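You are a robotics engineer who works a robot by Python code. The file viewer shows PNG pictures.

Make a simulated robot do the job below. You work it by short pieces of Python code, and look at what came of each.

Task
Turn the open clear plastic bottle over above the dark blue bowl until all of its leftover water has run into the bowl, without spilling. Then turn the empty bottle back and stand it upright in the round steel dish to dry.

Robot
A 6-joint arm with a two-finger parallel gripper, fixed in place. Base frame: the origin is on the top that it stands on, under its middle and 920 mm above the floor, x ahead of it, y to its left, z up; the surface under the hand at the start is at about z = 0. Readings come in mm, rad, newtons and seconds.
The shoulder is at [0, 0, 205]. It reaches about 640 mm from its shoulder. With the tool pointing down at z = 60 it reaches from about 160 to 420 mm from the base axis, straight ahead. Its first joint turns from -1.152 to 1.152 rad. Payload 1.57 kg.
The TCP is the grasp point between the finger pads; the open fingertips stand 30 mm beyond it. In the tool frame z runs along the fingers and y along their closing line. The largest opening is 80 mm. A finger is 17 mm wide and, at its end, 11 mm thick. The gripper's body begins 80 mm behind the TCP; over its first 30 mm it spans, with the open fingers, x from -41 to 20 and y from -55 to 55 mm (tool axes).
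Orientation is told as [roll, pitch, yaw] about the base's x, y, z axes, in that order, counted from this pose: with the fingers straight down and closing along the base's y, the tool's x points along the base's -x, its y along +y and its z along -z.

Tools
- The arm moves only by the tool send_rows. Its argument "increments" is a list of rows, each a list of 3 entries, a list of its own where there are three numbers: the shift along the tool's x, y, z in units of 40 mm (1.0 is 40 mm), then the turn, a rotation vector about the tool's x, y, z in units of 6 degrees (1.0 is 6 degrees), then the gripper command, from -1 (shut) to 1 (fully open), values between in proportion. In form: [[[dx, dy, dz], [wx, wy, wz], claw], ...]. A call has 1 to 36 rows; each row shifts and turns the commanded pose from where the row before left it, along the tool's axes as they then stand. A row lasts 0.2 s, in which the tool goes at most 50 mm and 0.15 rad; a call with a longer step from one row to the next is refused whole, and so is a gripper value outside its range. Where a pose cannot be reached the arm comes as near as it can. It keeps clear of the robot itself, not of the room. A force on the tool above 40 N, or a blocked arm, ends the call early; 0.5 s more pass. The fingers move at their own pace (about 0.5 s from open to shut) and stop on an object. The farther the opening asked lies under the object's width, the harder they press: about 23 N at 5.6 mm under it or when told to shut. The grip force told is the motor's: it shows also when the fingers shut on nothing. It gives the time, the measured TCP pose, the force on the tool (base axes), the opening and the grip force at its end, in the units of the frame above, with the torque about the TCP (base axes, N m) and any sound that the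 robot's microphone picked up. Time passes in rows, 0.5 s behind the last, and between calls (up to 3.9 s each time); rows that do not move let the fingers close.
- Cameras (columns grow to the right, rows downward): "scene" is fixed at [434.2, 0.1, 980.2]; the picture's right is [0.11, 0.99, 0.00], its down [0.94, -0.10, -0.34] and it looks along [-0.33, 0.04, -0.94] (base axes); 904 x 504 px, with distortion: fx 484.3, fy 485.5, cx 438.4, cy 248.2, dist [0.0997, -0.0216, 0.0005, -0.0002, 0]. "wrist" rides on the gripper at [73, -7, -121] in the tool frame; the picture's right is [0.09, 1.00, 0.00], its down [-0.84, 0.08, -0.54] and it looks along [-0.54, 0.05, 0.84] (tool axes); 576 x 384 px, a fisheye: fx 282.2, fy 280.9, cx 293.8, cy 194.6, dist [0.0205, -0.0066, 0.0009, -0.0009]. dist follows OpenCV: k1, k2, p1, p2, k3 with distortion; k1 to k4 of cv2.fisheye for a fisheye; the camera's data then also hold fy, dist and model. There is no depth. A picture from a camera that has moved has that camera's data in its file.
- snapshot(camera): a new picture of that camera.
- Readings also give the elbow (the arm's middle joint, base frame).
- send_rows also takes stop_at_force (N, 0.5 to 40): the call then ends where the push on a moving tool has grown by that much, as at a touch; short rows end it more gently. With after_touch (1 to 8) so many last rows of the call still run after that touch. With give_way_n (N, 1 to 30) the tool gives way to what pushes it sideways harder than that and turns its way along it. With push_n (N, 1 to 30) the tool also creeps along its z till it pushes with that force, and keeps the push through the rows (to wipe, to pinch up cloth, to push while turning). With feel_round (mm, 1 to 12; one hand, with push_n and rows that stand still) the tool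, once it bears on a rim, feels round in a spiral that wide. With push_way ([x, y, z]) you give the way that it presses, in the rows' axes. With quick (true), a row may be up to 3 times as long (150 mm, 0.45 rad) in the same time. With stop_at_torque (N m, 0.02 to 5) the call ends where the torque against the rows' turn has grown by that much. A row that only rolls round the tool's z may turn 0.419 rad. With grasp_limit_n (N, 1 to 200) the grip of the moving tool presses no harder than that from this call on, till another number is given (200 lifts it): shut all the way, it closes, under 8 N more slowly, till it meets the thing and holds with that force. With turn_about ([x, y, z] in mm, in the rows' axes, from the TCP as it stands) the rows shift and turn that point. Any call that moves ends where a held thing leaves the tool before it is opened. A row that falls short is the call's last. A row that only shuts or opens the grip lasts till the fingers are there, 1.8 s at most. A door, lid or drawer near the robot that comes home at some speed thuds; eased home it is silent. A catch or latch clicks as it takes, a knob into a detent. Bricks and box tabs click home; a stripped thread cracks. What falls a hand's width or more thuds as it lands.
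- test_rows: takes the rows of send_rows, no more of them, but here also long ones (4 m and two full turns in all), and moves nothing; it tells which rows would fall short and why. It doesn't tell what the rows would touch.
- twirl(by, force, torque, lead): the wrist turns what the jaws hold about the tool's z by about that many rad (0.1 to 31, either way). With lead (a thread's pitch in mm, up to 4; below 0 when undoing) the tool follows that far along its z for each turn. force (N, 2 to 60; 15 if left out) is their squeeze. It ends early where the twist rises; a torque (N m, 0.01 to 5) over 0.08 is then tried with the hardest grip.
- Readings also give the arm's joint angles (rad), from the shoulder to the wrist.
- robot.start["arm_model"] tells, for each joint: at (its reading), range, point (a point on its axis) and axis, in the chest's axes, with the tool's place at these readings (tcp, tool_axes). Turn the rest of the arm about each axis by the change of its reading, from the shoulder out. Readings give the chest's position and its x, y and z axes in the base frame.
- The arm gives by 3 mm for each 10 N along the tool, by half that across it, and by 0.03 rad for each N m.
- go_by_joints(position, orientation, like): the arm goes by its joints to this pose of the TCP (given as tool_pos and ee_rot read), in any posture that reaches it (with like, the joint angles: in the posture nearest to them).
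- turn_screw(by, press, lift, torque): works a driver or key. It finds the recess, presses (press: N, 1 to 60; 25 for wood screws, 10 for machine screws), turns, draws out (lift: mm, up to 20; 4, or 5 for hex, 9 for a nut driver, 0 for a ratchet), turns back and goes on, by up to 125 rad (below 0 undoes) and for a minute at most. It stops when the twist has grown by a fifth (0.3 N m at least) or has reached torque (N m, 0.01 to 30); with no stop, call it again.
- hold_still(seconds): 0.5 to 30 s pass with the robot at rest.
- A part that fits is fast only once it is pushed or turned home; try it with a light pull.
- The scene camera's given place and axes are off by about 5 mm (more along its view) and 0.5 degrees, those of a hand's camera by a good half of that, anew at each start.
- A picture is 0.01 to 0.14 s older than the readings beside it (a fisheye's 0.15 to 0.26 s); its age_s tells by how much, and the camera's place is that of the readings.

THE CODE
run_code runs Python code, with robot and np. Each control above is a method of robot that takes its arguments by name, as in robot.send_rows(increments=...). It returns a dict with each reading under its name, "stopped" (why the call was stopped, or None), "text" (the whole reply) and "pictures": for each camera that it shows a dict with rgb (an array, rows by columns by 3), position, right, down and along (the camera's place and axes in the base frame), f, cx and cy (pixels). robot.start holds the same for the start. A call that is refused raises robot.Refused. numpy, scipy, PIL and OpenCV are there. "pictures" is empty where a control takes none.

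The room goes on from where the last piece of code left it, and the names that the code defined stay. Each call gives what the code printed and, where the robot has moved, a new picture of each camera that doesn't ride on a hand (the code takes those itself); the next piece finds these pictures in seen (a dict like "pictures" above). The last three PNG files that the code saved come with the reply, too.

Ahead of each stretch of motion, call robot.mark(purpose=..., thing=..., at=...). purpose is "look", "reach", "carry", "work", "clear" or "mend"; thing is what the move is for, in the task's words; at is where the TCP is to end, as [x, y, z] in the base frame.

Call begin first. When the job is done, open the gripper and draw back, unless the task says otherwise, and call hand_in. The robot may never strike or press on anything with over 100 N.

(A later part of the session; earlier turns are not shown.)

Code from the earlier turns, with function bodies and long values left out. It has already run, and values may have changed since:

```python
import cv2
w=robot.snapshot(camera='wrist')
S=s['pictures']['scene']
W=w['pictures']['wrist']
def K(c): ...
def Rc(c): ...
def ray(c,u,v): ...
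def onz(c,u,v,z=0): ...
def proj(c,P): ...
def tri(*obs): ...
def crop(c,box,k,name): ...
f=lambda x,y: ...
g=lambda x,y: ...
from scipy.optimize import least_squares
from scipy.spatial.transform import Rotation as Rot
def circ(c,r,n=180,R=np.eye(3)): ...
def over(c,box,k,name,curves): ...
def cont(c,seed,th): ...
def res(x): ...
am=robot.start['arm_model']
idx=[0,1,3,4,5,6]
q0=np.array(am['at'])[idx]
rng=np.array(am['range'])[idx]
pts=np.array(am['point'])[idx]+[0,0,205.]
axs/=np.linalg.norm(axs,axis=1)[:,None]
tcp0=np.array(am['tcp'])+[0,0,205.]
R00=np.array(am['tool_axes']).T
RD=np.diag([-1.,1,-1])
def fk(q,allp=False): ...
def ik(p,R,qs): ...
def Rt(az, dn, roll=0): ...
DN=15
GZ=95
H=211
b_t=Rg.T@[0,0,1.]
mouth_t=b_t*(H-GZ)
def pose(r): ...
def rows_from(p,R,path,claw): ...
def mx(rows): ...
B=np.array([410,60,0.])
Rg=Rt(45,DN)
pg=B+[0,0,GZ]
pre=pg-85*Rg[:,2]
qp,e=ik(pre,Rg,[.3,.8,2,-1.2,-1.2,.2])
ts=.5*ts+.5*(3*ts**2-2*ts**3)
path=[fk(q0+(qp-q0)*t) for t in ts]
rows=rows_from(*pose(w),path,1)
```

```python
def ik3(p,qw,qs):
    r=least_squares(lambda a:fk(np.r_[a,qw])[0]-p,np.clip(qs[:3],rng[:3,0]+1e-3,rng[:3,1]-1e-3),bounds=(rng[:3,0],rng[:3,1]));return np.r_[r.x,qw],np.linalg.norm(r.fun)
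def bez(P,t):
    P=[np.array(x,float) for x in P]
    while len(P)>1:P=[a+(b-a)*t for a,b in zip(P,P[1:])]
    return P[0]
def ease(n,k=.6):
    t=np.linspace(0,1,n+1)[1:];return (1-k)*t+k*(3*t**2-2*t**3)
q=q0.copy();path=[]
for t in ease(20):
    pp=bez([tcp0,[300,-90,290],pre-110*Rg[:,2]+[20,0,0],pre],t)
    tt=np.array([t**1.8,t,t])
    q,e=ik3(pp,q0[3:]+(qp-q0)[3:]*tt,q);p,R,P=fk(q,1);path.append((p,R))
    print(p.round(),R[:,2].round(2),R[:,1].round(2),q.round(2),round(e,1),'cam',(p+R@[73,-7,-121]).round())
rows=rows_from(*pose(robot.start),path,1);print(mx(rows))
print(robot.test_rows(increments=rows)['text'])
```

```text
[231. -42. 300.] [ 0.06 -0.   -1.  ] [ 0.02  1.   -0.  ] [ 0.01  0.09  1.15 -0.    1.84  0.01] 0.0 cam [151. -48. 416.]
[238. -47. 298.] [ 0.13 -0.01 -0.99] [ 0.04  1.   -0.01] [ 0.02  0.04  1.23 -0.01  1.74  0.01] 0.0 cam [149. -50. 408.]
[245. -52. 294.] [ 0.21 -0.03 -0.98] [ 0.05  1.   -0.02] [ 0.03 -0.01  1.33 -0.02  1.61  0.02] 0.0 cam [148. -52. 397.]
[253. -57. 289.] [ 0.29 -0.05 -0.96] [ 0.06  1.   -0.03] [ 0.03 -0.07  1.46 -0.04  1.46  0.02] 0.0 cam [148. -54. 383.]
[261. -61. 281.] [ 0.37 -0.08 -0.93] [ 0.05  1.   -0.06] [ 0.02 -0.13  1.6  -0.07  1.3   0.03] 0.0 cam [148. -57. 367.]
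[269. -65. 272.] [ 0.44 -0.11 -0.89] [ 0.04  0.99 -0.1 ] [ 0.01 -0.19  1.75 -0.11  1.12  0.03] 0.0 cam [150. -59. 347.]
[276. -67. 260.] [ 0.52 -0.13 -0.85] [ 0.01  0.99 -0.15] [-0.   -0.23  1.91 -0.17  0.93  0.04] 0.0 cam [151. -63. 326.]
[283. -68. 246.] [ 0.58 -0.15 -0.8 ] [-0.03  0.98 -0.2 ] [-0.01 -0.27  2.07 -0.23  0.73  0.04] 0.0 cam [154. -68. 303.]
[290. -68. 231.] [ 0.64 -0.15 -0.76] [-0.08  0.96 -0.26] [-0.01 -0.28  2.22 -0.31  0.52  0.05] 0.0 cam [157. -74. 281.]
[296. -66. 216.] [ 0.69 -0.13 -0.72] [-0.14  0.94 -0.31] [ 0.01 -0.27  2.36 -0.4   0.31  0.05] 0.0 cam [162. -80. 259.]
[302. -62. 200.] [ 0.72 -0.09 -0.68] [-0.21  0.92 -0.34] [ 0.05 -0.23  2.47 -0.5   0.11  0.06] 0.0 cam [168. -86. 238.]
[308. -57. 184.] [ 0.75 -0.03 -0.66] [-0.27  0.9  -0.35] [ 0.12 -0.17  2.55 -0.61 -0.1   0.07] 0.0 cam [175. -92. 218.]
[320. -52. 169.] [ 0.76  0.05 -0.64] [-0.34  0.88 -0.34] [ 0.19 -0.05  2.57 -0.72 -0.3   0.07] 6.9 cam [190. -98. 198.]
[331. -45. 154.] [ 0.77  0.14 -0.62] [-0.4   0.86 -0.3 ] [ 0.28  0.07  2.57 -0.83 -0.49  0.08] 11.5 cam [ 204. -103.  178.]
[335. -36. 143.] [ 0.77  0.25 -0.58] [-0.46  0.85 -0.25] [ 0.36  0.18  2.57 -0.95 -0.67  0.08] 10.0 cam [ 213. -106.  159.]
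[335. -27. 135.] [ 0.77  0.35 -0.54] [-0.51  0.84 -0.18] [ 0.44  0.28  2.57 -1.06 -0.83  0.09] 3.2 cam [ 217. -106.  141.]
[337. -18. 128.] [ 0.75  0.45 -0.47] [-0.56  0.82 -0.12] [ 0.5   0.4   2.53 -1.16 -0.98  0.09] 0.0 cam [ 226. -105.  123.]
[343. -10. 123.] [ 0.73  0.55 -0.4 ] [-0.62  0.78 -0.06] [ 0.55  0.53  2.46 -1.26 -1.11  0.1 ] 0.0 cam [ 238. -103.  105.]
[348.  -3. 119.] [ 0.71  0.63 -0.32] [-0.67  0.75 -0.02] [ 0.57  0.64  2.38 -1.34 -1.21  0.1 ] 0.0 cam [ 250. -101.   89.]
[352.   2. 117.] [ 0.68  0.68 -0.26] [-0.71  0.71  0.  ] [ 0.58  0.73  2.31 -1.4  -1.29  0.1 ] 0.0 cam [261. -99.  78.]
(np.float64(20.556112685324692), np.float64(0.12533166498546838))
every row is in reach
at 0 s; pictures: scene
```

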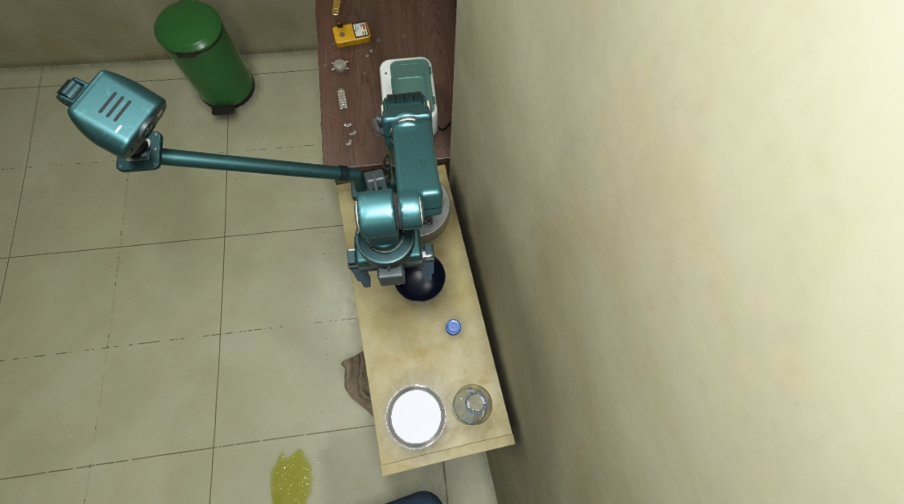

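```python
q=q0.copy();path=[];Q=[]
for t in ease(20):
    pp=bez([tcp0,[335,-90,290],pre-110*Rg[:,2]+[62,-15,5],pre],t)
    tt=np.array([t**1.8,t,t])
    q,e=ik3(pp,q0[3:]+(qp-q0)[3:]*tt,q);p,R,P=fk(q,1);path.append((p,R));Q.append(q)
Q=np.array(Q);print(Q[:,2].max())
dmin=min(np.hypot(*(p+R@[0,s*46,30]-B)[:2]) for p,R in path for s in(1,-1));print(dmin)
rows=rows_from(*pose(robot.start),path,1);print(mx(rows))
t=robot.test_rows(increments=rows)['text'];print(t)
if 'every row is in reach' in t and Q[:,2].max()<2.54 and dmin>55:
    robot.mark(purpose='reach',thing='open clear plastic bottle',at=pg.tolist())
    r=robot.send_rows(increments=rows);print(r['text'])
    W1=robot.snapshot(camera='wrist')['pictures']['wrist']
    cv=[circ([410,60,z],rr) for z,rr in[(0,30),(8,32),(60,32),(105,32),(125,32),(196,16.5),(210,13)]]+[circ([417,-42,0],48),circ([417,-42,20],56)]
    over(W1,(0,0,576,384),2,'b.png',cv);crop(W1,(0,0,576,384),2,'a.png')
```

```text
2.524780467890066
69.37446474224447
(np.float64(17.082874299411714), np.float64(0.12605078253620208))
every row is in reach
clock: 4.5
tool_pos: [351.5, 1.6, 115.7]
ee_rot: [0.011, -1.309, 0.772]
force: [-0.2, 0.4, 0.4]
moment: [-0.02, 0.03, 0.0]
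opening: 79.9
grasp_force: 0.1
joint angles: [0.585, 0.733, 0.0, 2.314, -1.391, -1.292, 0.098]
elbow: [139.3, -94.8, 356.5]
joints allow a turn about the tool's z of: [2.793, -2.967]
chest position: [0.3, -0.2, 205.2]
chest axes: [[1.0, 0.0, 0.0], [0.0, 1.0, 0.0], [0.0, 0.0, 1.0]]
at 5 s; pictures: scene, b.png, a.png
```

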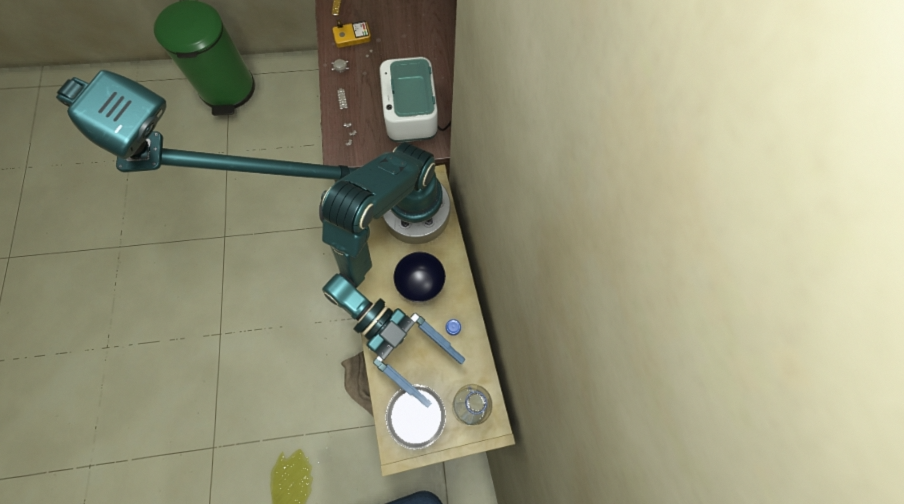

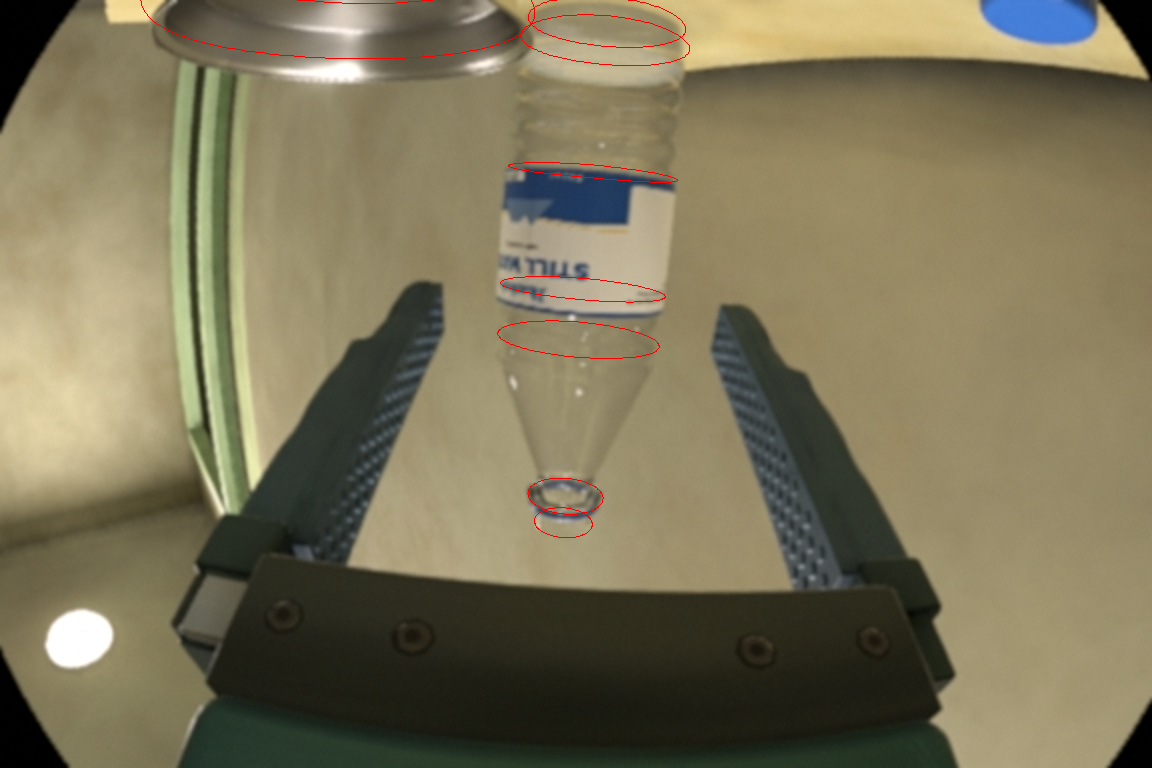

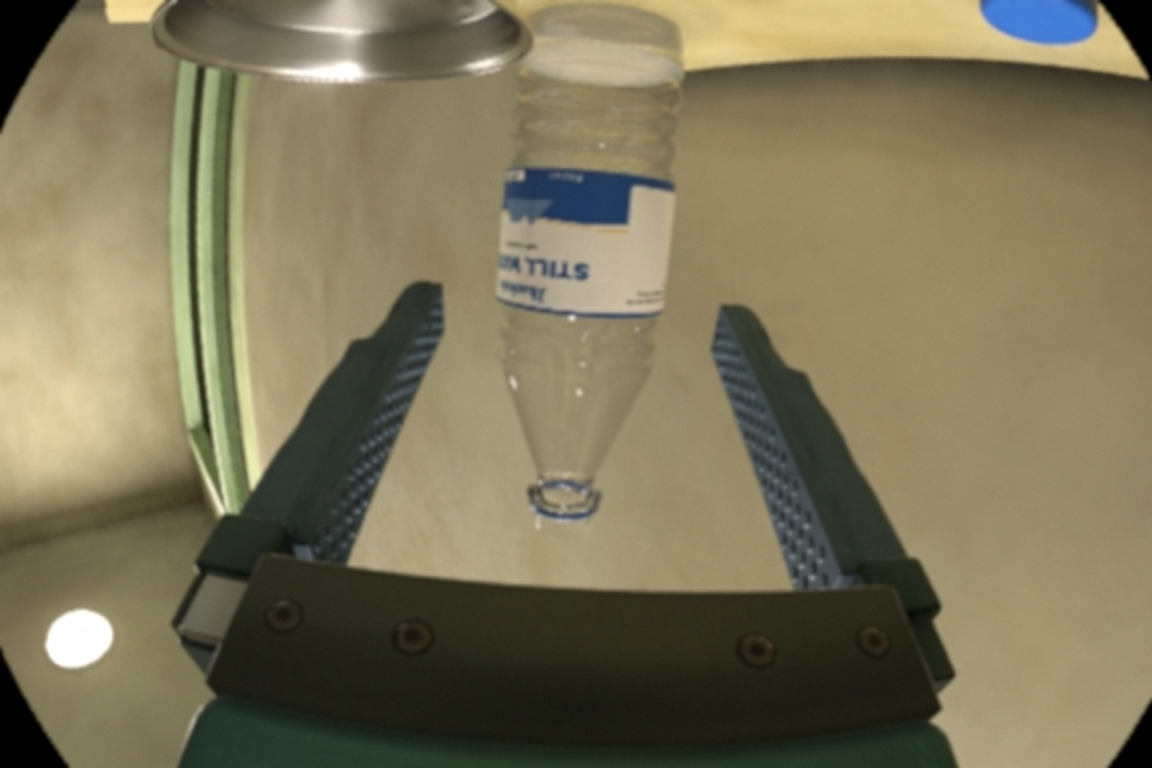

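```python
S1=seen['scene']
print('ring',tri((S,*f(731,912)),(W,*g(719,552)),(W1,*g(565,500))))
# side silhouettes of the label
for a,b in[((503,185),(675,195)),((497,290),(665,300))]:
    d1=ray(W1,*g(*a));d2=ray(W1,*g(*b));a1=np.arctan2(d1[1],d1[0]);a2=np.arctan2(d2[1],d2[0]);D=np.linalg.norm((B-W1['position'])[:2]);m=(a1+a2)/2
    print('r',D*np.sin((a2-a1)/2),'c',W1['position'][:2]+D*np.array([np.cos(m),np.sin(m)]))
cv=[circ([410,60,z],rr) for z,rr in[(0,28),(17,31.5),(196,16.5),(210,13)]]+[circ([416,-42,4],46),circ([416,-42,25],55)]
over(W1,(60,0,360,70),5,'a.png',cv);crop(W1,(240,170,340,280),9,'b.png')
p,R=pose(r)
cv=[circ([156,-10,42],52),circ([416,-42,25],55),circ([0,0,0],70)]+[np.array([p+R@[0,s*40,-80],p+R@[0,s*40,30],p+R@[0,s*51,30]]) for s in (1,-1)]
over(S1,(310,170,530,480),4,'c.png',cv)
```

```text
ring (array([409.513,  59.607, 197.49 ]), [0.7302756835070678, 0.6951850572454046, 0.5954749475096068])
r 32.53215252677721 c [410.731  59.296]
r 32.64755584946365 c [410.408  59.608]
at 5 s; pictures: a.png, b.png, c.png
```

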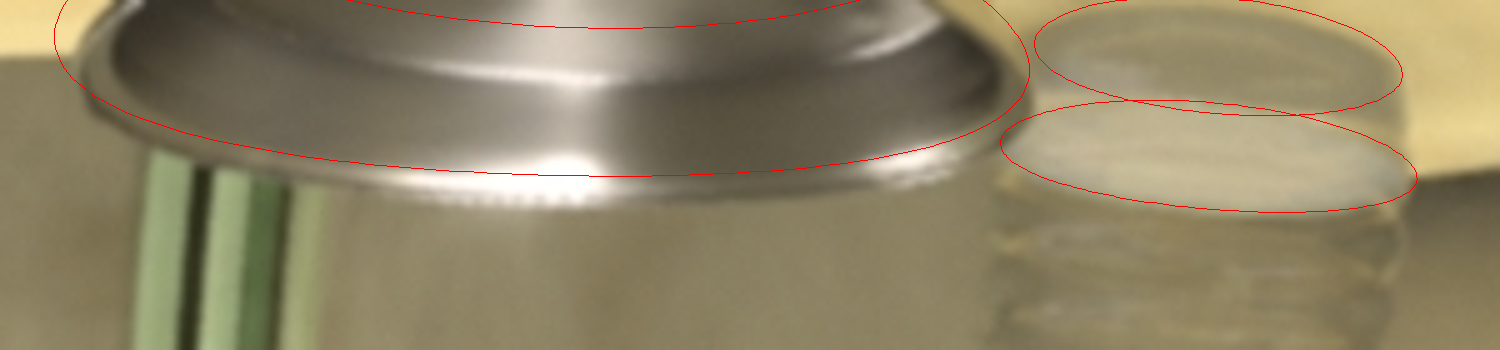

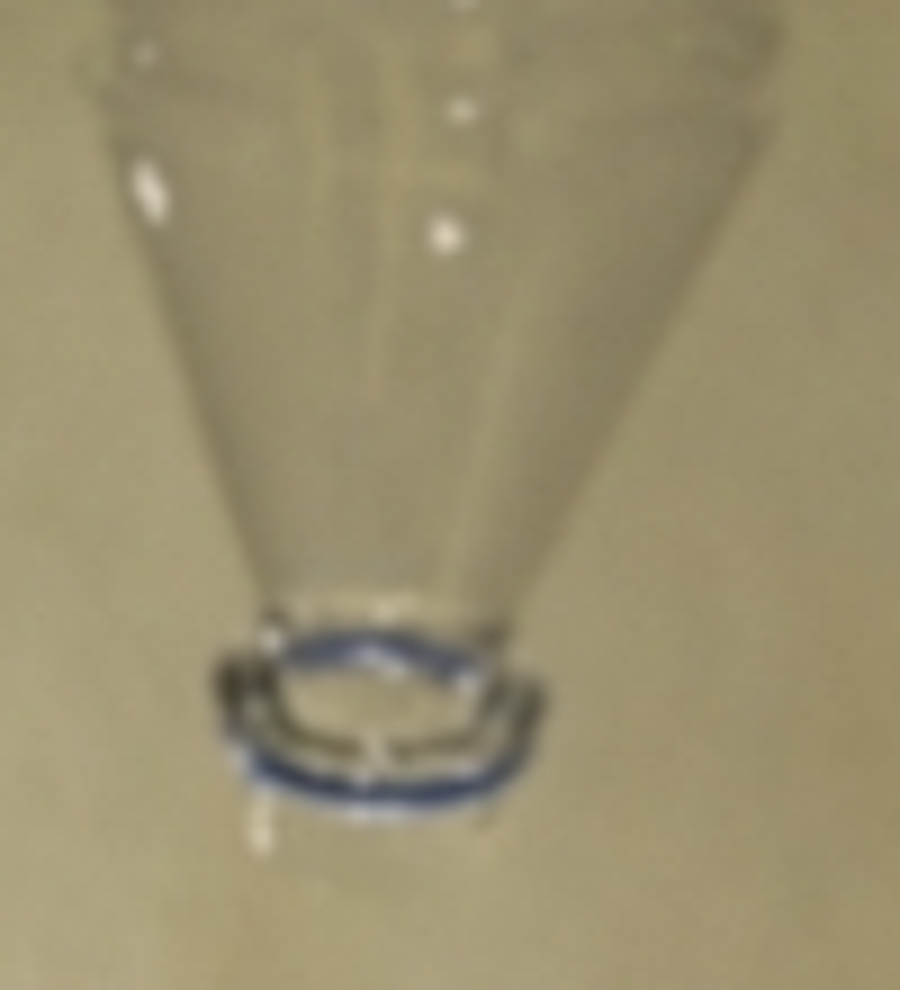

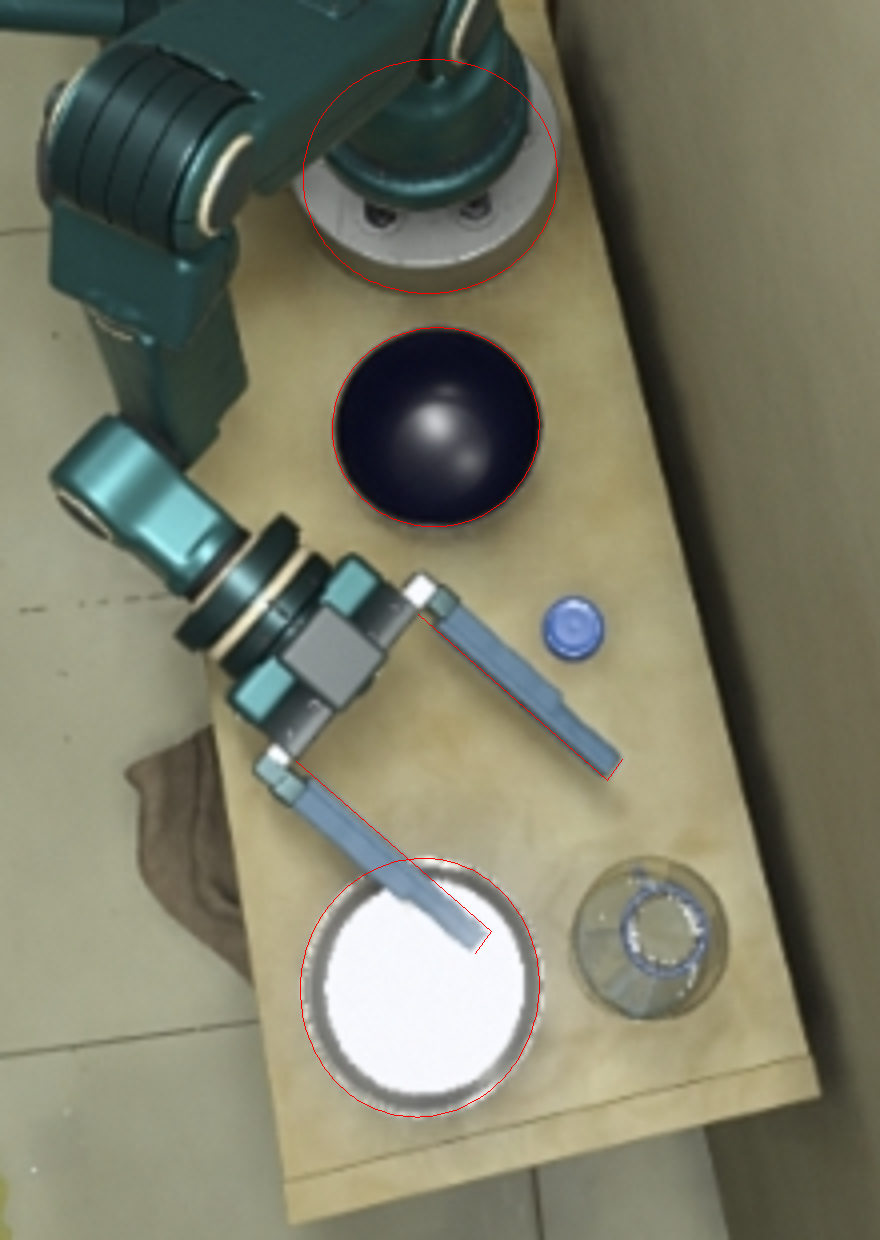

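```python
B=np.array([410.2,59.6,0]);GZ=93;pg=B+[0,0,GZ]
p,R=pose(r)
from scipy.spatial.transform import Slerp
def line(p,R,p2,R2,n,k=.6):
    sl=Slerp([0,1],Rot.from_matrix([R,R2]));return [(p+(p2-p)*t,sl(min(t,1)).as_matrix()) for t in ease(n,k)]
path=line(p,R,pg,Rg,8)+[(pg,Rg)]*2
rows=rows_from(p,R,path,[1]*9+[-1])
t=robot.test_rows(increments=rows)['text'];print(t)
robot.mark(purpose='reach',thing='open clear plastic bottle',at=pg.tolist())
r=robot.send_rows(increments=rows,grasp_limit_n=15);print(r['text'])
W2=robot.snapshot(camera='wrist')['pictures']['wrist']
cv=[circ(B+[0,0,z],rr) for z,rr in[(0,30),(17,32),(60,32.5),(113,32.5),(197,16.5),(211,13)]]
over(W2,(0,0,576,384),2,'b.png',cv)
```

```text
every row is in reach
clock: 7.9
tool_pos: [410.1, 61.1, 91.8]
ee_rot: [0.011, -1.309, 0.779]
force: [-0.2, 0.0, 0.1]
mean force: [0.08, -0.06, 0.08]
moment: [0.0, 0.01, -0.03]
opening: 60.0
grasp_force: 13.5
joint angles: [0.246, 0.888, 0.0, 2.1, -1.077, -1.234, 0.141]
elbow: [184.6, -47.9, 327.9]
joints allow a turn about the tool's z of: [2.793, -3.142]
chest position: [0.3, -0.2, 205.2]
chest axes: [[1.0, 0.0, 0.0], [0.0, 1.0, 0.0], [0.0, 0.0, 1.0]]
at 8 s; pictures: scene, b.png
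```

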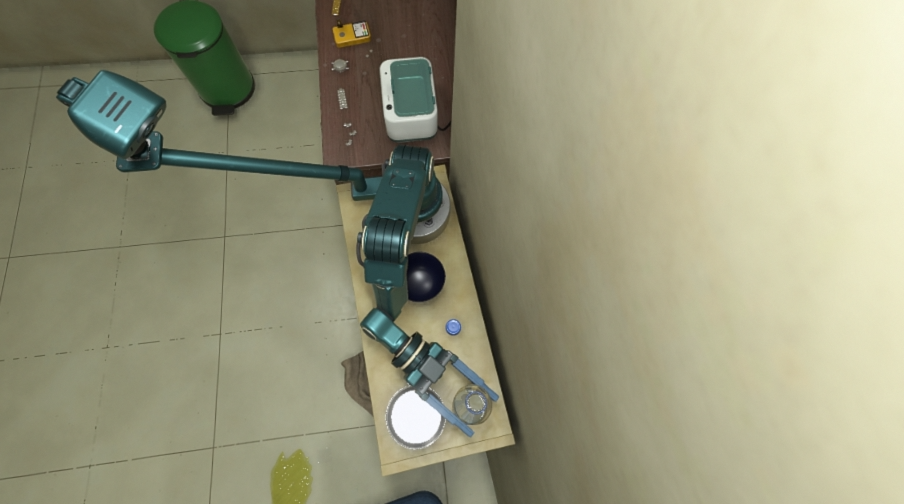

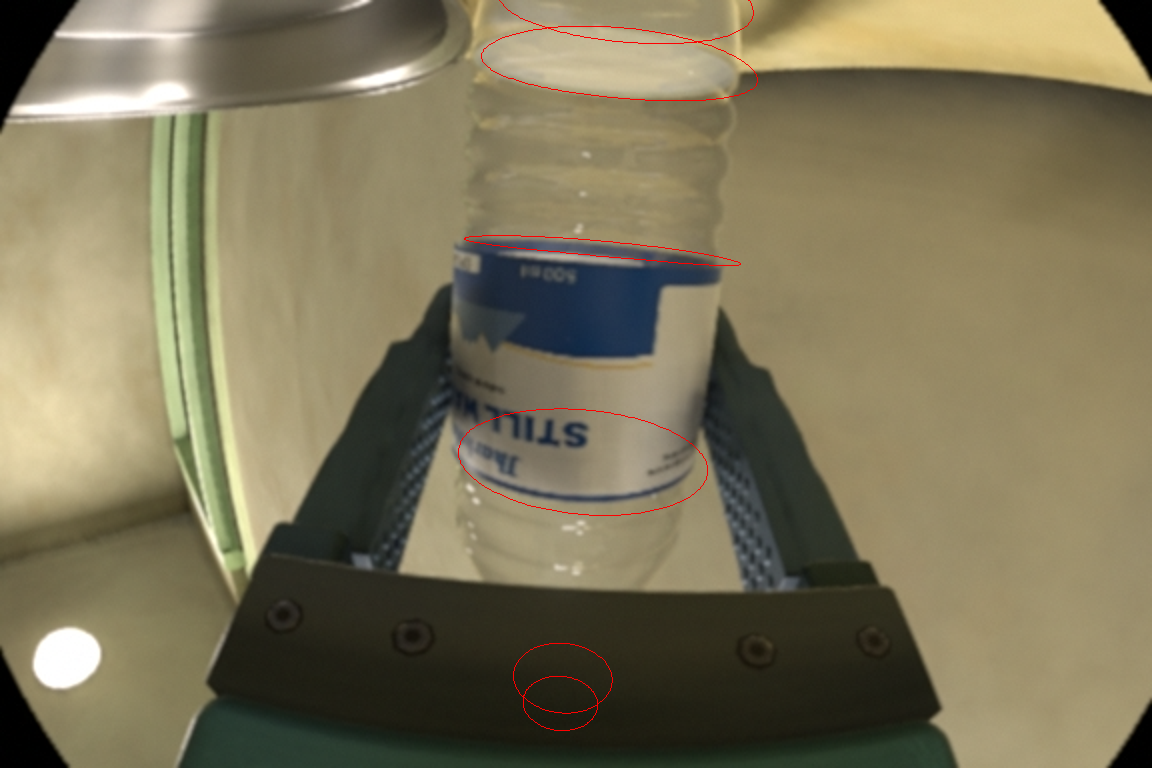

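```python
from scipy.interpolate import PchipInterpolator as PC
pG,RG=pose(r);b_t=RG.T@[0,0,1.];base_t=RG.T@(B-pG);base_t[1]=0;mouth_t=base_t+211*b_t;print(b_t,base_t,mouth_t)
BW=np.array([156,-10.,0])
prof=[(0,31),(65,32),(130,32),(160,23),(188,13),(197,17),(211,14)]
def clear(p,R):
    u=np.cross(b_t,[0,1,0]);u/=np.linalg.norm(u);Rb=R@np.c_[u,np.cross(b_t,u),b_t]
    zs=np.linspace(0,211,40);P=np.vstack([circ(p+R@(base_t+z*b_t),np.interp(z,*zip(*prof)),24,Rb) for z in zs])
    G=np.array([p+R@[x,y,z] for x,y,z in[(-41,56,-80),(-41,-56,-80),(20,56,-80),(20,-56,-80),(0,43,30),(0,-43,30),(95,15,-121),(95,-30,-121)]])
    rim=lambda P,c,rr,h:np.hypot(np.hypot(*(P[:,:2]-c[:2]).T)-rr,P[:,2]-h).min()
    A=np.vstack([P,G])
    return dict(bz=round(P[:,2].min()),gz=round(G[:,2].min()),bowl=round(rim(A,BW,52,44)),dish=round(rim(A,np.array([416,-42]),55,28)),wall=round((84+.11*A[:,0]-A[:,1]).min()))
kr=[70,80,90,100,115,135,155,172]
pour=PC(kr,np.array([[72,8,22,132],[74,7,18,106],[75,6,16,85],[76,5,16,75],[78,4,13,69],[83,2,7,66],[89,-1,2,65],[94,-4,0,65]],float))
def ppose(roll):
    az,dn,back,mz=pour(roll);R=Rt(az,dn,-roll);m=BW+[back,0,mz];return m-R@mouth_t,R
p70,R70=ppose(70)
carry=[]
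for t in ease(18,.5):
    pp=bez([pG,pG+[0,0,60],[335,0,150],p70],t)
    s=np.clip((t-.15)/.85,0,1);s1=3*s*s-2*s**3
    carry.append((pp,Rt(45+27*s1,15-7*s1,-70*s**1.4)))
rolls=[75,80,84,87]
carry+= [ppose(x) for x in rolls]
pr=list(np.arange(88.5,114.1,1.5))+[116,119,123,128,134,140,146,152,158,163,167,170,172]
pourp=[ppose(x) for x in pr]
def show(path,q):
    for p,R in path:
        q,e=ik(p,R,q);print(p.round(),'tilt',round(np.degrees(np.arccos((R@b_t)[2].clip(-1,1)))),'m',(p+R@mouth_t).round(),q.round(2),round(e,1),clear(p,R))
    return q
qn=lambda r:np.array(r['joint angles'])[idx]
show(carry+pourp,qn(r))
rows=rows_from(pG,RG,carry,-1);print(len(rows),mx(rows),len(pourp))
print(robot.test_rows(increments=rows_from(pG,RG,carry+pourp[::3],-1))['text'])
```

```text
[-0.966  0.003 -0.259] [88.926  0.    22.796] [-114.884    0.601  -31.811]
[410.  61.  97.] tilt 0 m [409.  61. 217.] [ 0.24  0.86  2.12 -1.07 -1.23  0.14] 0.0 {'bz': 6, 'gz': 37, 'bowl': 93, 'dish': 16, 'wall': 16}
[409.  60. 104.] tilt 0 m [408.  60. 223.] [ 0.25  0.84  2.13 -1.08 -1.22  0.16] 0.0 {'bz': 12, 'gz': 43, 'bowl': 92, 'dish': 16, 'wall': 17}
[407.  59. 111.] tilt 0 m [406.  58. 230.] [ 0.26  0.81  2.15 -1.09 -1.22  0.17] 0.0 {'bz': 19, 'gz': 50, 'bowl': 90, 'dish': 14, 'wall': 18}
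[404.  56. 118.] tilt 1 m [402.  56. 237.] [ 0.27  0.78  2.17 -1.11 -1.22  0.18] 0.0 {'bz': 25, 'gz': 57, 'bowl': 89, 'dish': 12, 'wall': 20}
[399.  52. 124.] tilt 3 m [394.  56. 243.] [ 0.3   0.75  2.18 -1.16 -1.22  0.15] 0.0 {'bz': 31, 'gz': 62, 'bowl': 90, 'dish': 8, 'wall': 24}
[393.  48. 129.] tilt 6 m [382.  55. 247.] [ 0.34  0.74  2.18 -1.23 -1.24  0.11] 0.0 {'bz': 34, 'gz': 66, 'bowl': 94, 'dish': 11, 'wall': 29}
[385.  42. 133.] tilt 10 m [367.  53. 250.] [ 0.4   0.73  2.17 -1.32 -1.26  0.06] 0.0 {'bz': 37, 'gz': 69, 'bowl': 101, 'dish': 15, 'wall': 35}
[377.  35. 135.] tilt 15 m [350.  49. 250.] [ 0.46  0.74  2.15 -1.43 -1.3  -0.01] 0.0 {'bz': 38, 'gz': 70, 'bowl': 109, 'dish': 17, 'wall': 42}
[367.  28. 136.] tilt 20 m [329.  45. 248.] [ 0.52  0.77  2.12 -1.54 -1.34 -0.09] 0.0 {'bz': 39, 'gz': 70, 'bowl': 102, 'dish': 17, 'wall': 50}
[356.  21. 135.] tilt 26 m [307.  39. 242.] [ 0.58  0.8   2.07 -1.65 -1.38 -0.18] 0.0 {'bz': 39, 'gz': 69, 'bowl': 95, 'dish': 16, 'wall': 58}
[346.  13. 132.] tilt 32 m [285.  31. 233.] [ 0.63  0.84  2.02 -1.75 -1.43 -0.28] 0.0 {'bz': 38, 'gz': 68, 'bowl': 89, 'dish': 13, 'wall': 67}
[335.   6. 128.] tilt 38 m [263.  23. 221.] [ 0.68  0.88  1.97 -1.85 -1.47 -0.38] 0.0 {'bz': 36, 'gz': 66, 'bowl': 85, 'dish': 10, 'wall': 75}
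[325.   0. 122.] tilt 44 m [243.  15. 207.] [ 0.72  0.92  1.92 -1.92 -1.51 -0.5 ] 0.0 {'bz': 35, 'gz': 65, 'bowl': 83, 'dish': 8, 'wall': 81}
[315.  -6. 116.] tilt 50 m [224.   7. 192.] [ 0.76  0.96  1.88 -1.99 -1.53 -0.61] 0.0 {'bz': 33, 'gz': 63, 'bowl': 73, 'dish': 5, 'wall': 86}
[307. -10. 109.] tilt 56 m [209.   1. 175.] [ 0.78  1.    1.86 -2.04 -1.55 -0.73] 0.0 {'bz': 31, 'gz': 62, 'bowl': 61, 'dish': 4, 'wall': 90}
[299. -14. 102.] tilt 61 m [196.  -4. 159.] [ 0.81  1.03  1.84 -2.07 -1.56 -0.84] 0.0 {'bz': 30, 'gz': 55, 'bowl': 51, 'dish': 2, 'wall': 93}
[293. -17.  95.] tilt 65 m [185.  -8. 145.] [ 0.83  1.05  1.83 -2.1  -1.56 -0.93] 0.0 {'bz': 28, 'gz': 47, 'bowl': 45, 'dish': 1, 'wall': 95}
[289. -19.  89.] tilt 69 m [178. -10. 132.] [ 0.85  1.07  1.83 -2.12 -1.56 -1.01] 0.0 {'bz': 27, 'gz': 41, 'bowl': 40, 'dish': 1, 'wall': 97}
[290. -16.  85.] tilt 74 m [176. -10. 118.] [ 0.83  1.1   1.8  -2.12 -1.57 -1.1 ] 0.0 {'bz': 30, 'gz': 37, 'bowl': 38, 'dish': 3, 'wall': 95}
[291. -13.  83.] tilt 79 m [174. -10. 106.] [ 0.82  1.12  1.78 -2.12 -1.58 -1.19] 0.0 {'bz': 34, 'gz': 34, 'bowl': 31, 'dish': 8, 'wall': 93}
[291. -11.  82.] tilt 83 m [173. -10.  97.] [ 0.81  1.13  1.77 -2.12 -1.58 -1.26] 0.0 {'bz': 39, 'gz': 33, 'bowl': 26, 'dish': 12, 'wall': 92}
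[291. -10.  81.] tilt 86 m [172. -10.  90.] [ 0.81  1.14  1.76 -2.12 -1.59 -1.31] 0.0 {'bz': 43, 'gz': 33, 'bowl': 23, 'dish': 16, 'wall': 91}
[291. -10.  81.] tilt 87 m [172. -10.  87.] [ 0.81  1.14  1.76 -2.12 -1.59 -1.34] 0.0 {'bz': 46, 'gz': 34, 'bowl': 22, 'dish': 18, 'wall': 90}
[291.  -9.  82.] tilt 89 m [172. -10.  85.] [ 0.8   1.14  1.76 -2.12 -1.59 -1.36] 0.0 {'bz': 49, 'gz': 35, 'bowl': 21, 'dish': 21, 'wall': 90}
[291.  -8.  83.] tilt 90 m [172. -10.  83.] [ 0.8   1.14  1.76 -2.12 -1.6  -1.39] 0.0 {'bz': 51, 'gz': 35, 'bowl': 20, 'dish': 24, 'wall': 90}
[291.  -8.  85.] tilt 92 m [172. -10.  81.] [ 0.8   1.14  1.76 -2.12 -1.6  -1.41] 0.0 {'bz': 51, 'gz': 35, 'bowl': 20, 'dish': 28, 'wall': 89}
[291.  -7.  86.] tilt 93 m [172. -10.  80.] [ 0.8   1.13  1.76 -2.12 -1.6  -1.44] 0.0 {'bz': 52, 'gz': 35, 'bowl': 20, 'dish': 31, 'wall': 89}
[291.  -7.  88.] tilt 95 m [172. -10.  78.] [ 0.8   1.13  1.77 -2.12 -1.61 -1.46] 0.0 {'bz': 53, 'gz': 35, 'bowl': 19, 'dish': 35, 'wall': 88}
[290.  -6.  89.] tilt 96 m [172. -10.  77.] [ 0.8   1.12  1.77 -2.12 -1.61 -1.49] 0.0 {'bz': 53, 'gz': 36, 'bowl': 19, 'dish': 38, 'wall': 88}
[290.  -5.  91.] tilt 97 m [172. -10.  76.] [ 0.79  1.12  1.77 -2.12 -1.61 -1.51] 0.0 {'bz': 55, 'gz': 37, 'bowl': 19, 'dish': 42, 'wall': 87}
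[290.  -5.  93.] tilt 99 m [172. -10.  75.] [ 0.79  1.11  1.78 -2.12 -1.62 -1.54] 0.0 {'bz': 56, 'gz': 38, 'bowl': 19, 'dish': 46, 'wall': 86}
[289.  -4.  96.] tilt 100 m [172. -10.  74.] [ 0.79  1.1   1.78 -2.13 -1.62 -1.56] 0.0 {'bz': 57, 'gz': 39, 'bowl': 19, 'dish': 50, 'wall': 85}
[288.  -3.  98.] tilt 102 m [172. -10.  73.] [ 0.79  1.1   1.79 -2.13 -1.62 -1.59] 0.0 {'bz': 59, 'gz': 41, 'bowl': 20, 'dish': 54, 'wall': 84}
[287.  -2. 100.] tilt 103 m [171. -10.  72.] [ 0.79  1.09  1.8  -2.13 -1.63 -1.62] 0.0 {'bz': 59, 'gz': 42, 'bowl': 20, 'dish': 59, 'wall': 83}
[286.  -2. 102.] tilt 105 m [171. -10.  72.] [ 0.79  1.08  1.81 -2.13 -1.63 -1.64] 0.0 {'bz': 58, 'gz': 44, 'bowl': 20, 'dish': 63, 'wall': 82}
[285.  -1. 105.] tilt 106 m [171. -10.  71.] [ 0.79  1.07  1.82 -2.14 -1.63 -1.67] 0.0 {'bz': 58, 'gz': 45, 'bowl': 21, 'dish': 67, 'wall': 80}
[284.  -0. 107.] tilt 108 m [170. -10.  71.] [ 0.79  1.06  1.83 -2.14 -1.63 -1.69] 0.0 {'bz': 57, 'gz': 47, 'bowl': 21, 'dish': 71, 'wall': 79}
[282.   1. 109.] tilt 109 m [170. -10.  70.] [ 0.79  1.05  1.83 -2.14 -1.64 -1.72] 0.0 {'bz': 57, 'gz': 48, 'bowl': 21, 'dish': 75, 'wall': 78}
[281.   1. 112.] tilt 111 m [170. -10.  70.] [ 0.79  1.04  1.84 -2.15 -1.64 -1.75] 0.0 {'bz': 57, 'gz': 50, 'bowl': 22, 'dish': 80, 'wall': 77}
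[279.   2. 114.] tilt 112 m [169. -10.  69.] [ 0.79  1.03  1.85 -2.15 -1.64 -1.77] 0.0 {'bz': 56, 'gz': 52, 'bowl': 23, 'dish': 84, 'wall': 76}
[277.   3. 117.] tilt 114 m [169. -10.  69.] [ 0.8   1.02  1.87 -2.16 -1.65 -1.81] 0.0 {'bz': 56, 'gz': 55, 'bowl': 23, 'dish': 86, 'wall': 74}
[273.   5. 122.] tilt 117 m [168. -10.  68.] [ 0.8   1.    1.88 -2.17 -1.65 -1.86] 0.0 {'bz': 56, 'gz': 59, 'bowl': 25, 'dish': 91, 'wall': 72}
[268.   8. 129.] tilt 121 m [167. -10.  67.] [ 0.8   0.97  1.91 -2.19 -1.66 -1.93] 0.0 {'bz': 55, 'gz': 64, 'bowl': 26, 'dish': 97, 'wall': 68}
[260.  11. 136.] tilt 126 m [165. -10.  67.] [ 0.8   0.94  1.94 -2.21 -1.68 -2.03] 0.0 {'bz': 55, 'gz': 71, 'bowl': 28, 'dish': 106, 'wall': 64}
[249.  14. 145.] tilt 132 m [163. -10.  66.] [ 0.81  0.91  1.97 -2.25 -1.7  -2.14] 0.0 {'bz': 56, 'gz': 79, 'bowl': 30, 'dish': 119, 'wall': 57}
[238.  17. 153.] tilt 137 m [162. -10.  66.] [ 0.83  0.88  2.   -2.29 -1.72 -2.25] 0.0 {'bz': 56, 'gz': 88, 'bowl': 33, 'dish': 131, 'wall': 51}
[226.  18. 161.] tilt 143 m [160. -10.  65.] [ 0.84  0.86  2.03 -2.33 -1.74 -2.36] 0.0 {'bz': 57, 'gz': 96, 'bowl': 35, 'dish': 137, 'wall': 45}
[213.  19. 167.] tilt 149 m [159. -10.  65.] [ 0.86  0.84  2.05 -2.38 -1.76 -2.48] 0.0 {'bz': 58, 'gz': 104, 'bowl': 37, 'dish': 143, 'wall': 42}
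[200.  19. 173.] tilt 155 m [158. -10.  65.] [ 0.88  0.82  2.07 -2.43 -1.79 -2.6 ] 0.0 {'bz': 59, 'gz': 111, 'bowl': 39, 'dish': 151, 'wall': 40}
[189.  18. 176.] tilt 159 m [157. -10.  65.] [ 0.91  0.81  2.09 -2.48 -1.8  -2.7 ] 0.0 {'bz': 60, 'gz': 117, 'bowl': 41, 'dish': 157, 'wall': 39}
[180.  17. 179.] tilt 163 m [156. -10.  65.] [ 0.92  0.81  2.1  -2.52 -1.82 -2.78] 0.0 {'bz': 61, 'gz': 122, 'bowl': 42, 'dish': 162, 'wall': 40}
[174.  16. 180.] tilt 165 m [156. -10.  65.] [ 0.94  0.81  2.1  -2.55 -1.83 -2.84] 0.0 {'bz': 61, 'gz': 125, 'bowl': 42, 'dish': 166, 'wall': 40}
[170.  15. 181.] tilt 167 m [156. -10.  65.] [ 0.95  0.81  2.1  -2.57 -1.83 -2.88] 0.0 {'bz': 62, 'gz': 127, 'bowl': 42, 'dish': 169, 'wall': 41}
22 (np.float64(13.488838634232426), np.float64(0.13083775779870474)) 31
every row is in reach
at 8 s; pictures: scene
```

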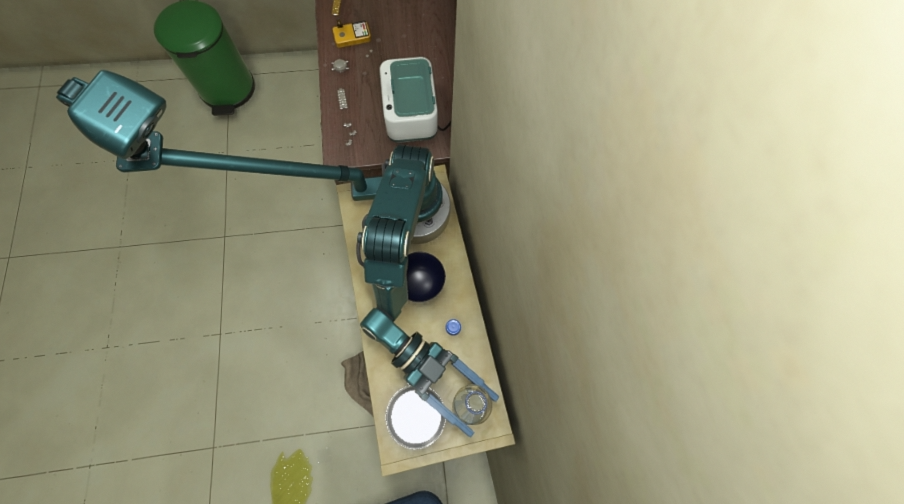

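```python
pour=PC(kr,np.array([[72,8,22,164],[74,7,18,127],[75,6,16,95],[76,5,16,76],[78,4,13,69],[83,2,7,66],[89,-1,2,65],[94,-4,0,65]],float))
p70,R70=ppose(70)
carry=[]
for t in ease(18,.5):
    pp=bez([pG,pG+[0,0,85],[335,5,175],p70],t)
    s=np.clip((t-.15)/.85,0,1);s1=3*s*s-2*s**3
    carry.append((pp,Rt(45+27*s1,15-7*s1,-70*s**1.4)))
carry+=[ppose(x) for x in (74,77.5,80)]
cl=[clear(*x) for x in carry];print([c['dish'] for c in cl],[c['wall'] for c in cl])
rows=rows_from(pG,RG,carry,-1);print(mx(rows))
t=robot.test_rows(increments=rows)['text'];print(t)
if 'every row' in t and min(c['dish'] for c in cl)>=12:
    robot.mark(purpose='carry',thing='open clear plastic bottle',at=carry[-1][0].tolist())
    r=robot.send_rows(increments=rows);print(r['text'])
    p,R=pose(r);print(carry[-1][0],p+R@mouth_t)
    W3=robot.snapshot(camera='wrist')['pictures']['wrist'];S3=robot.snapshot(camera='scene')['pictures']['scene']
    def bcur(p,R,L):
        u=np.cross(b_t,[0,1,0]);u/=np.linalg.norm(u);Rb=R@np.c_[u,np.cross(b_t,u),b_t]
        return [circ(p+R@(base_t+z*b_t),rr,90,Rb) for z,rr in L]
    cv=bcur(p,R,[(0,28),(60,32),(111,32),(197,16.5),(211,13)])+[circ([156,-10,42],52)]
    over(S3,(320,230,500,460),5,'a.png',cv);over(W3,(0,0,576,384),2,'b.png',cv)
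```

```text
[16, 16, 15, 15, 20, 28, 34, 37, 39, 39, 37, 36, 35, 34, 33, 32, 32, 31, 29, 28, 28] [16, 17, 18, 20, 23, 28, 33, 40, 48, 56, 65, 73, 79, 84, 89, 92, 95, 97, 95, 94, 93]
(np.float64(13.169073315371012), np.float64(0.13083775779870474))
every row is in reach
clock: 12.6
tool_pos: [291.9, -14.6, 105.7]
ee_rot: [-1.445, -0.171, 2.833]
force: [0.1, -0.3, -0.7]
moment: [-0.01, 0.03, -0.02]
opening: 59.9
grasp_force: 12.7
joint angles: [0.824, 1.035, 0.0, 1.82, -2.121, -1.595, -1.152]
elbow: [140.0, -153.2, 300.7]
joints allow a turn about the tool's z of: [4.014, -1.745]
chest position: [0.3, -0.2, 205.2]
chest axes: [[1.0, 0.0, 0.0], [0.0, 1.0, 0.0], [0.0, 0.0, 1.0]]
[290.909 -13.131 103.91 ] [174.982 -10.532 128.595]
at 13 s; pictures: scene, a.png, b.png
```

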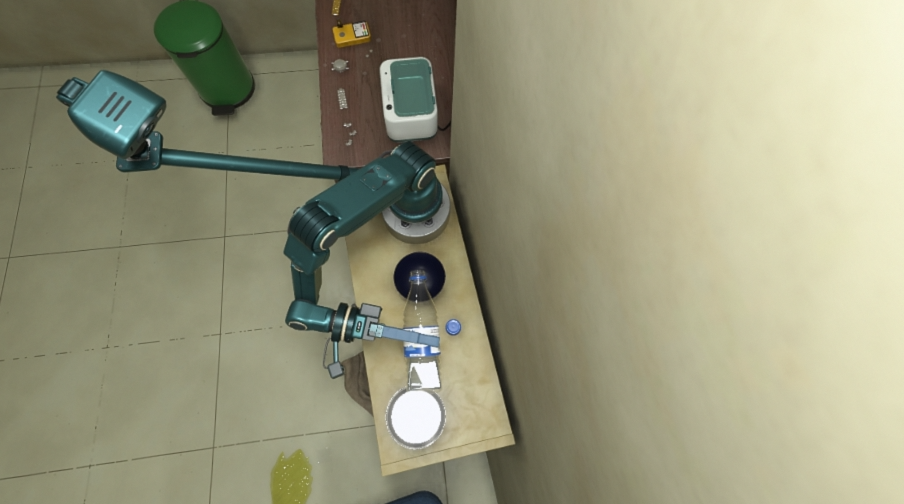

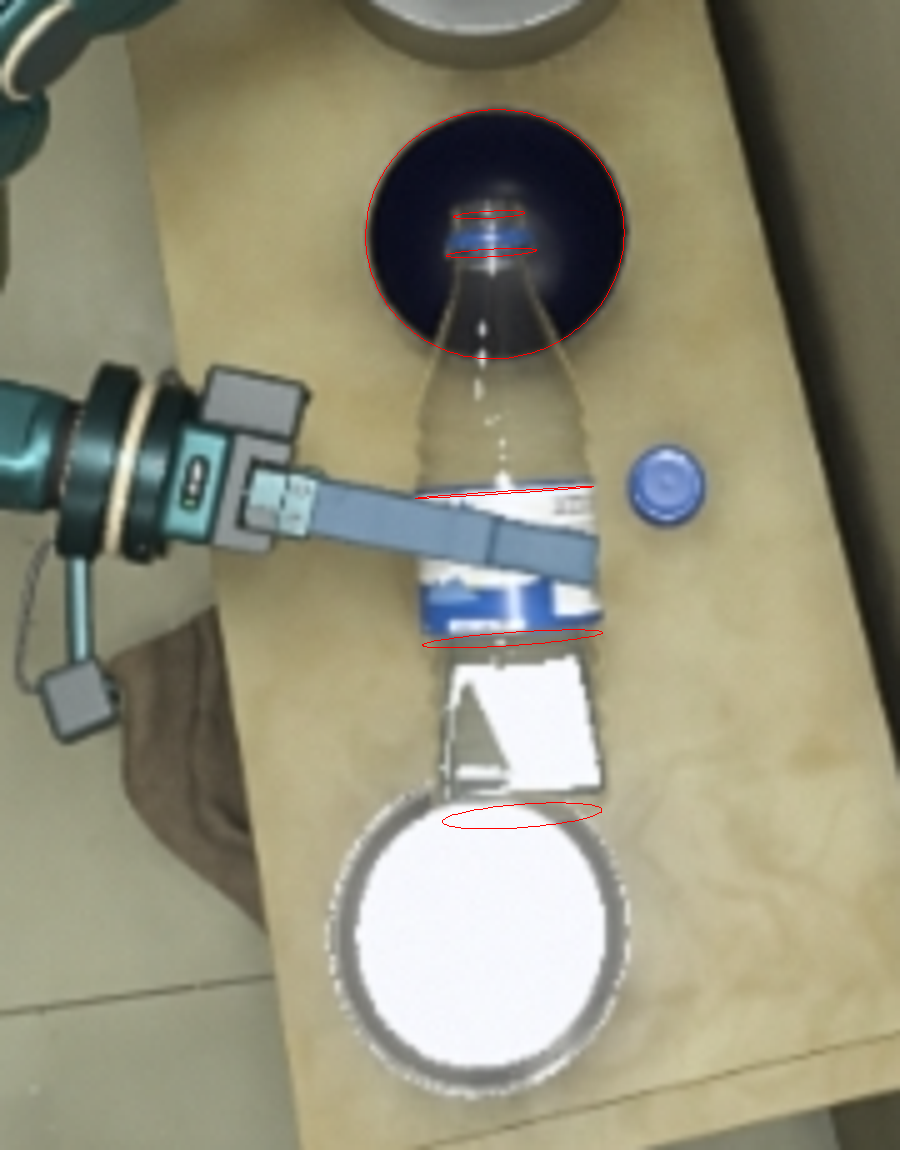

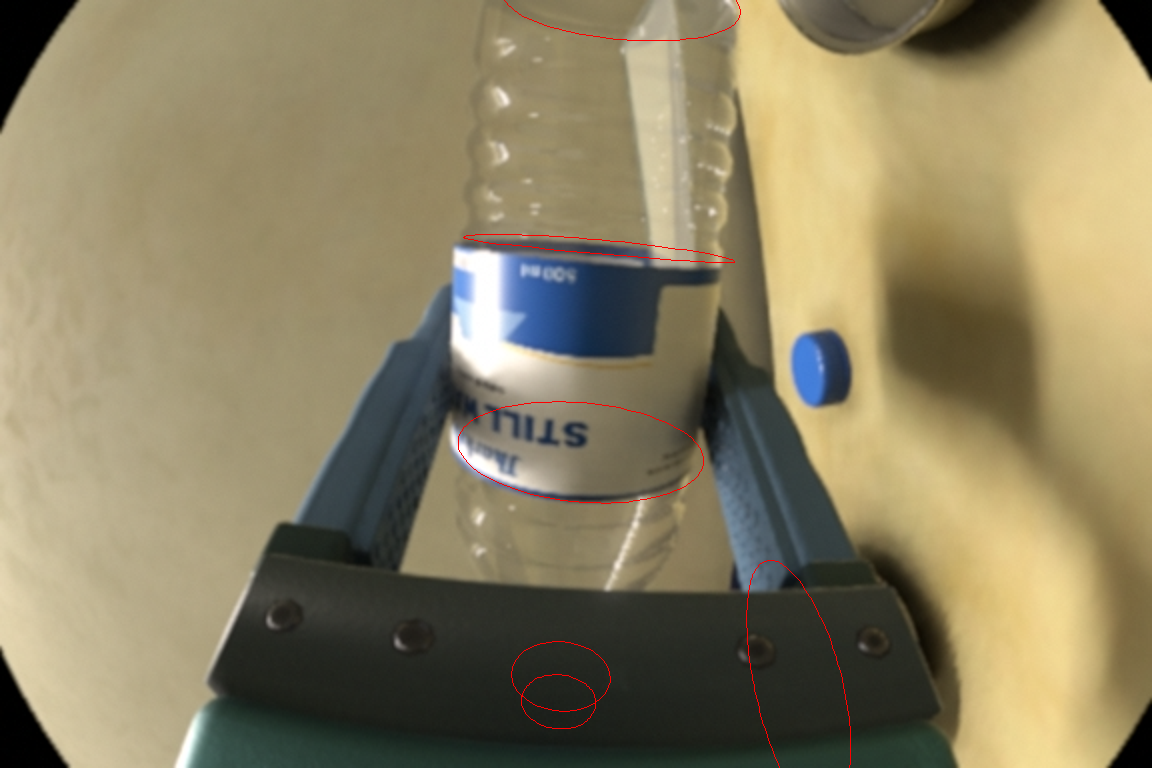

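```python
pr=[82,84.5,87,89,91]+list(np.arange(92.3,113,1.1))+[114,116,118,120]
path=[ppose(x) for x in pr];p,R=pose(r)
rows=rows_from(p,R,path,-1);print(len(rows),mx(rows))
t=robot.test_rows(increments=rows)['text'];print(t)
if 'every row' in t:
    robot.mark(purpose='work',thing='open clear plastic bottle',at=ppose(172)[0].tolist())
    r=robot.send_rows(increments=rows);print(r['text'])
    p,R=pose(r);print(path[-1][0],p+R@mouth_t)
    W3=robot.snapshot(camera='wrist')['pictures']['wrist'];S3=robot.snapshot(camera='scene')['pictures']['scene']
    crop(S3,(320,230,500,400),6,'a.png');crop(W3,(0,0,576,384),2,'b.png')
```

```text
28 (np.float64(5.313846356550683), np.float64(0.04457672173760691))
every row is in reach
clock: 18.6
tool_pos: [270.9, 5.4, 122.7]
ee_rot: [-1.499, 0.519, 2.99]
force: [0.2, 0.1, -0.6]
moment: [-0.03, -0.03, -0.02]
opening: 59.6
grasp_force: 12.0
joint angles: [0.796, 0.997, 0.0, 1.885, -2.178, -1.658, -1.876]
elbow: [143.2, -143.5, 307.8]
joints allow a turn about the tool's z of: [4.887, -1.047]
chest position: [0.3, -0.2, 205.2]
chest axes: [[1.0, 0.0, 0.0], [0.0, 1.0, 0.0], [0.0, 0.0, 1.0]]
[271.765   5.803 123.812] [166.665 -10.817  67.177]
at 20 s; pictures: scene, a.png, b.png
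```

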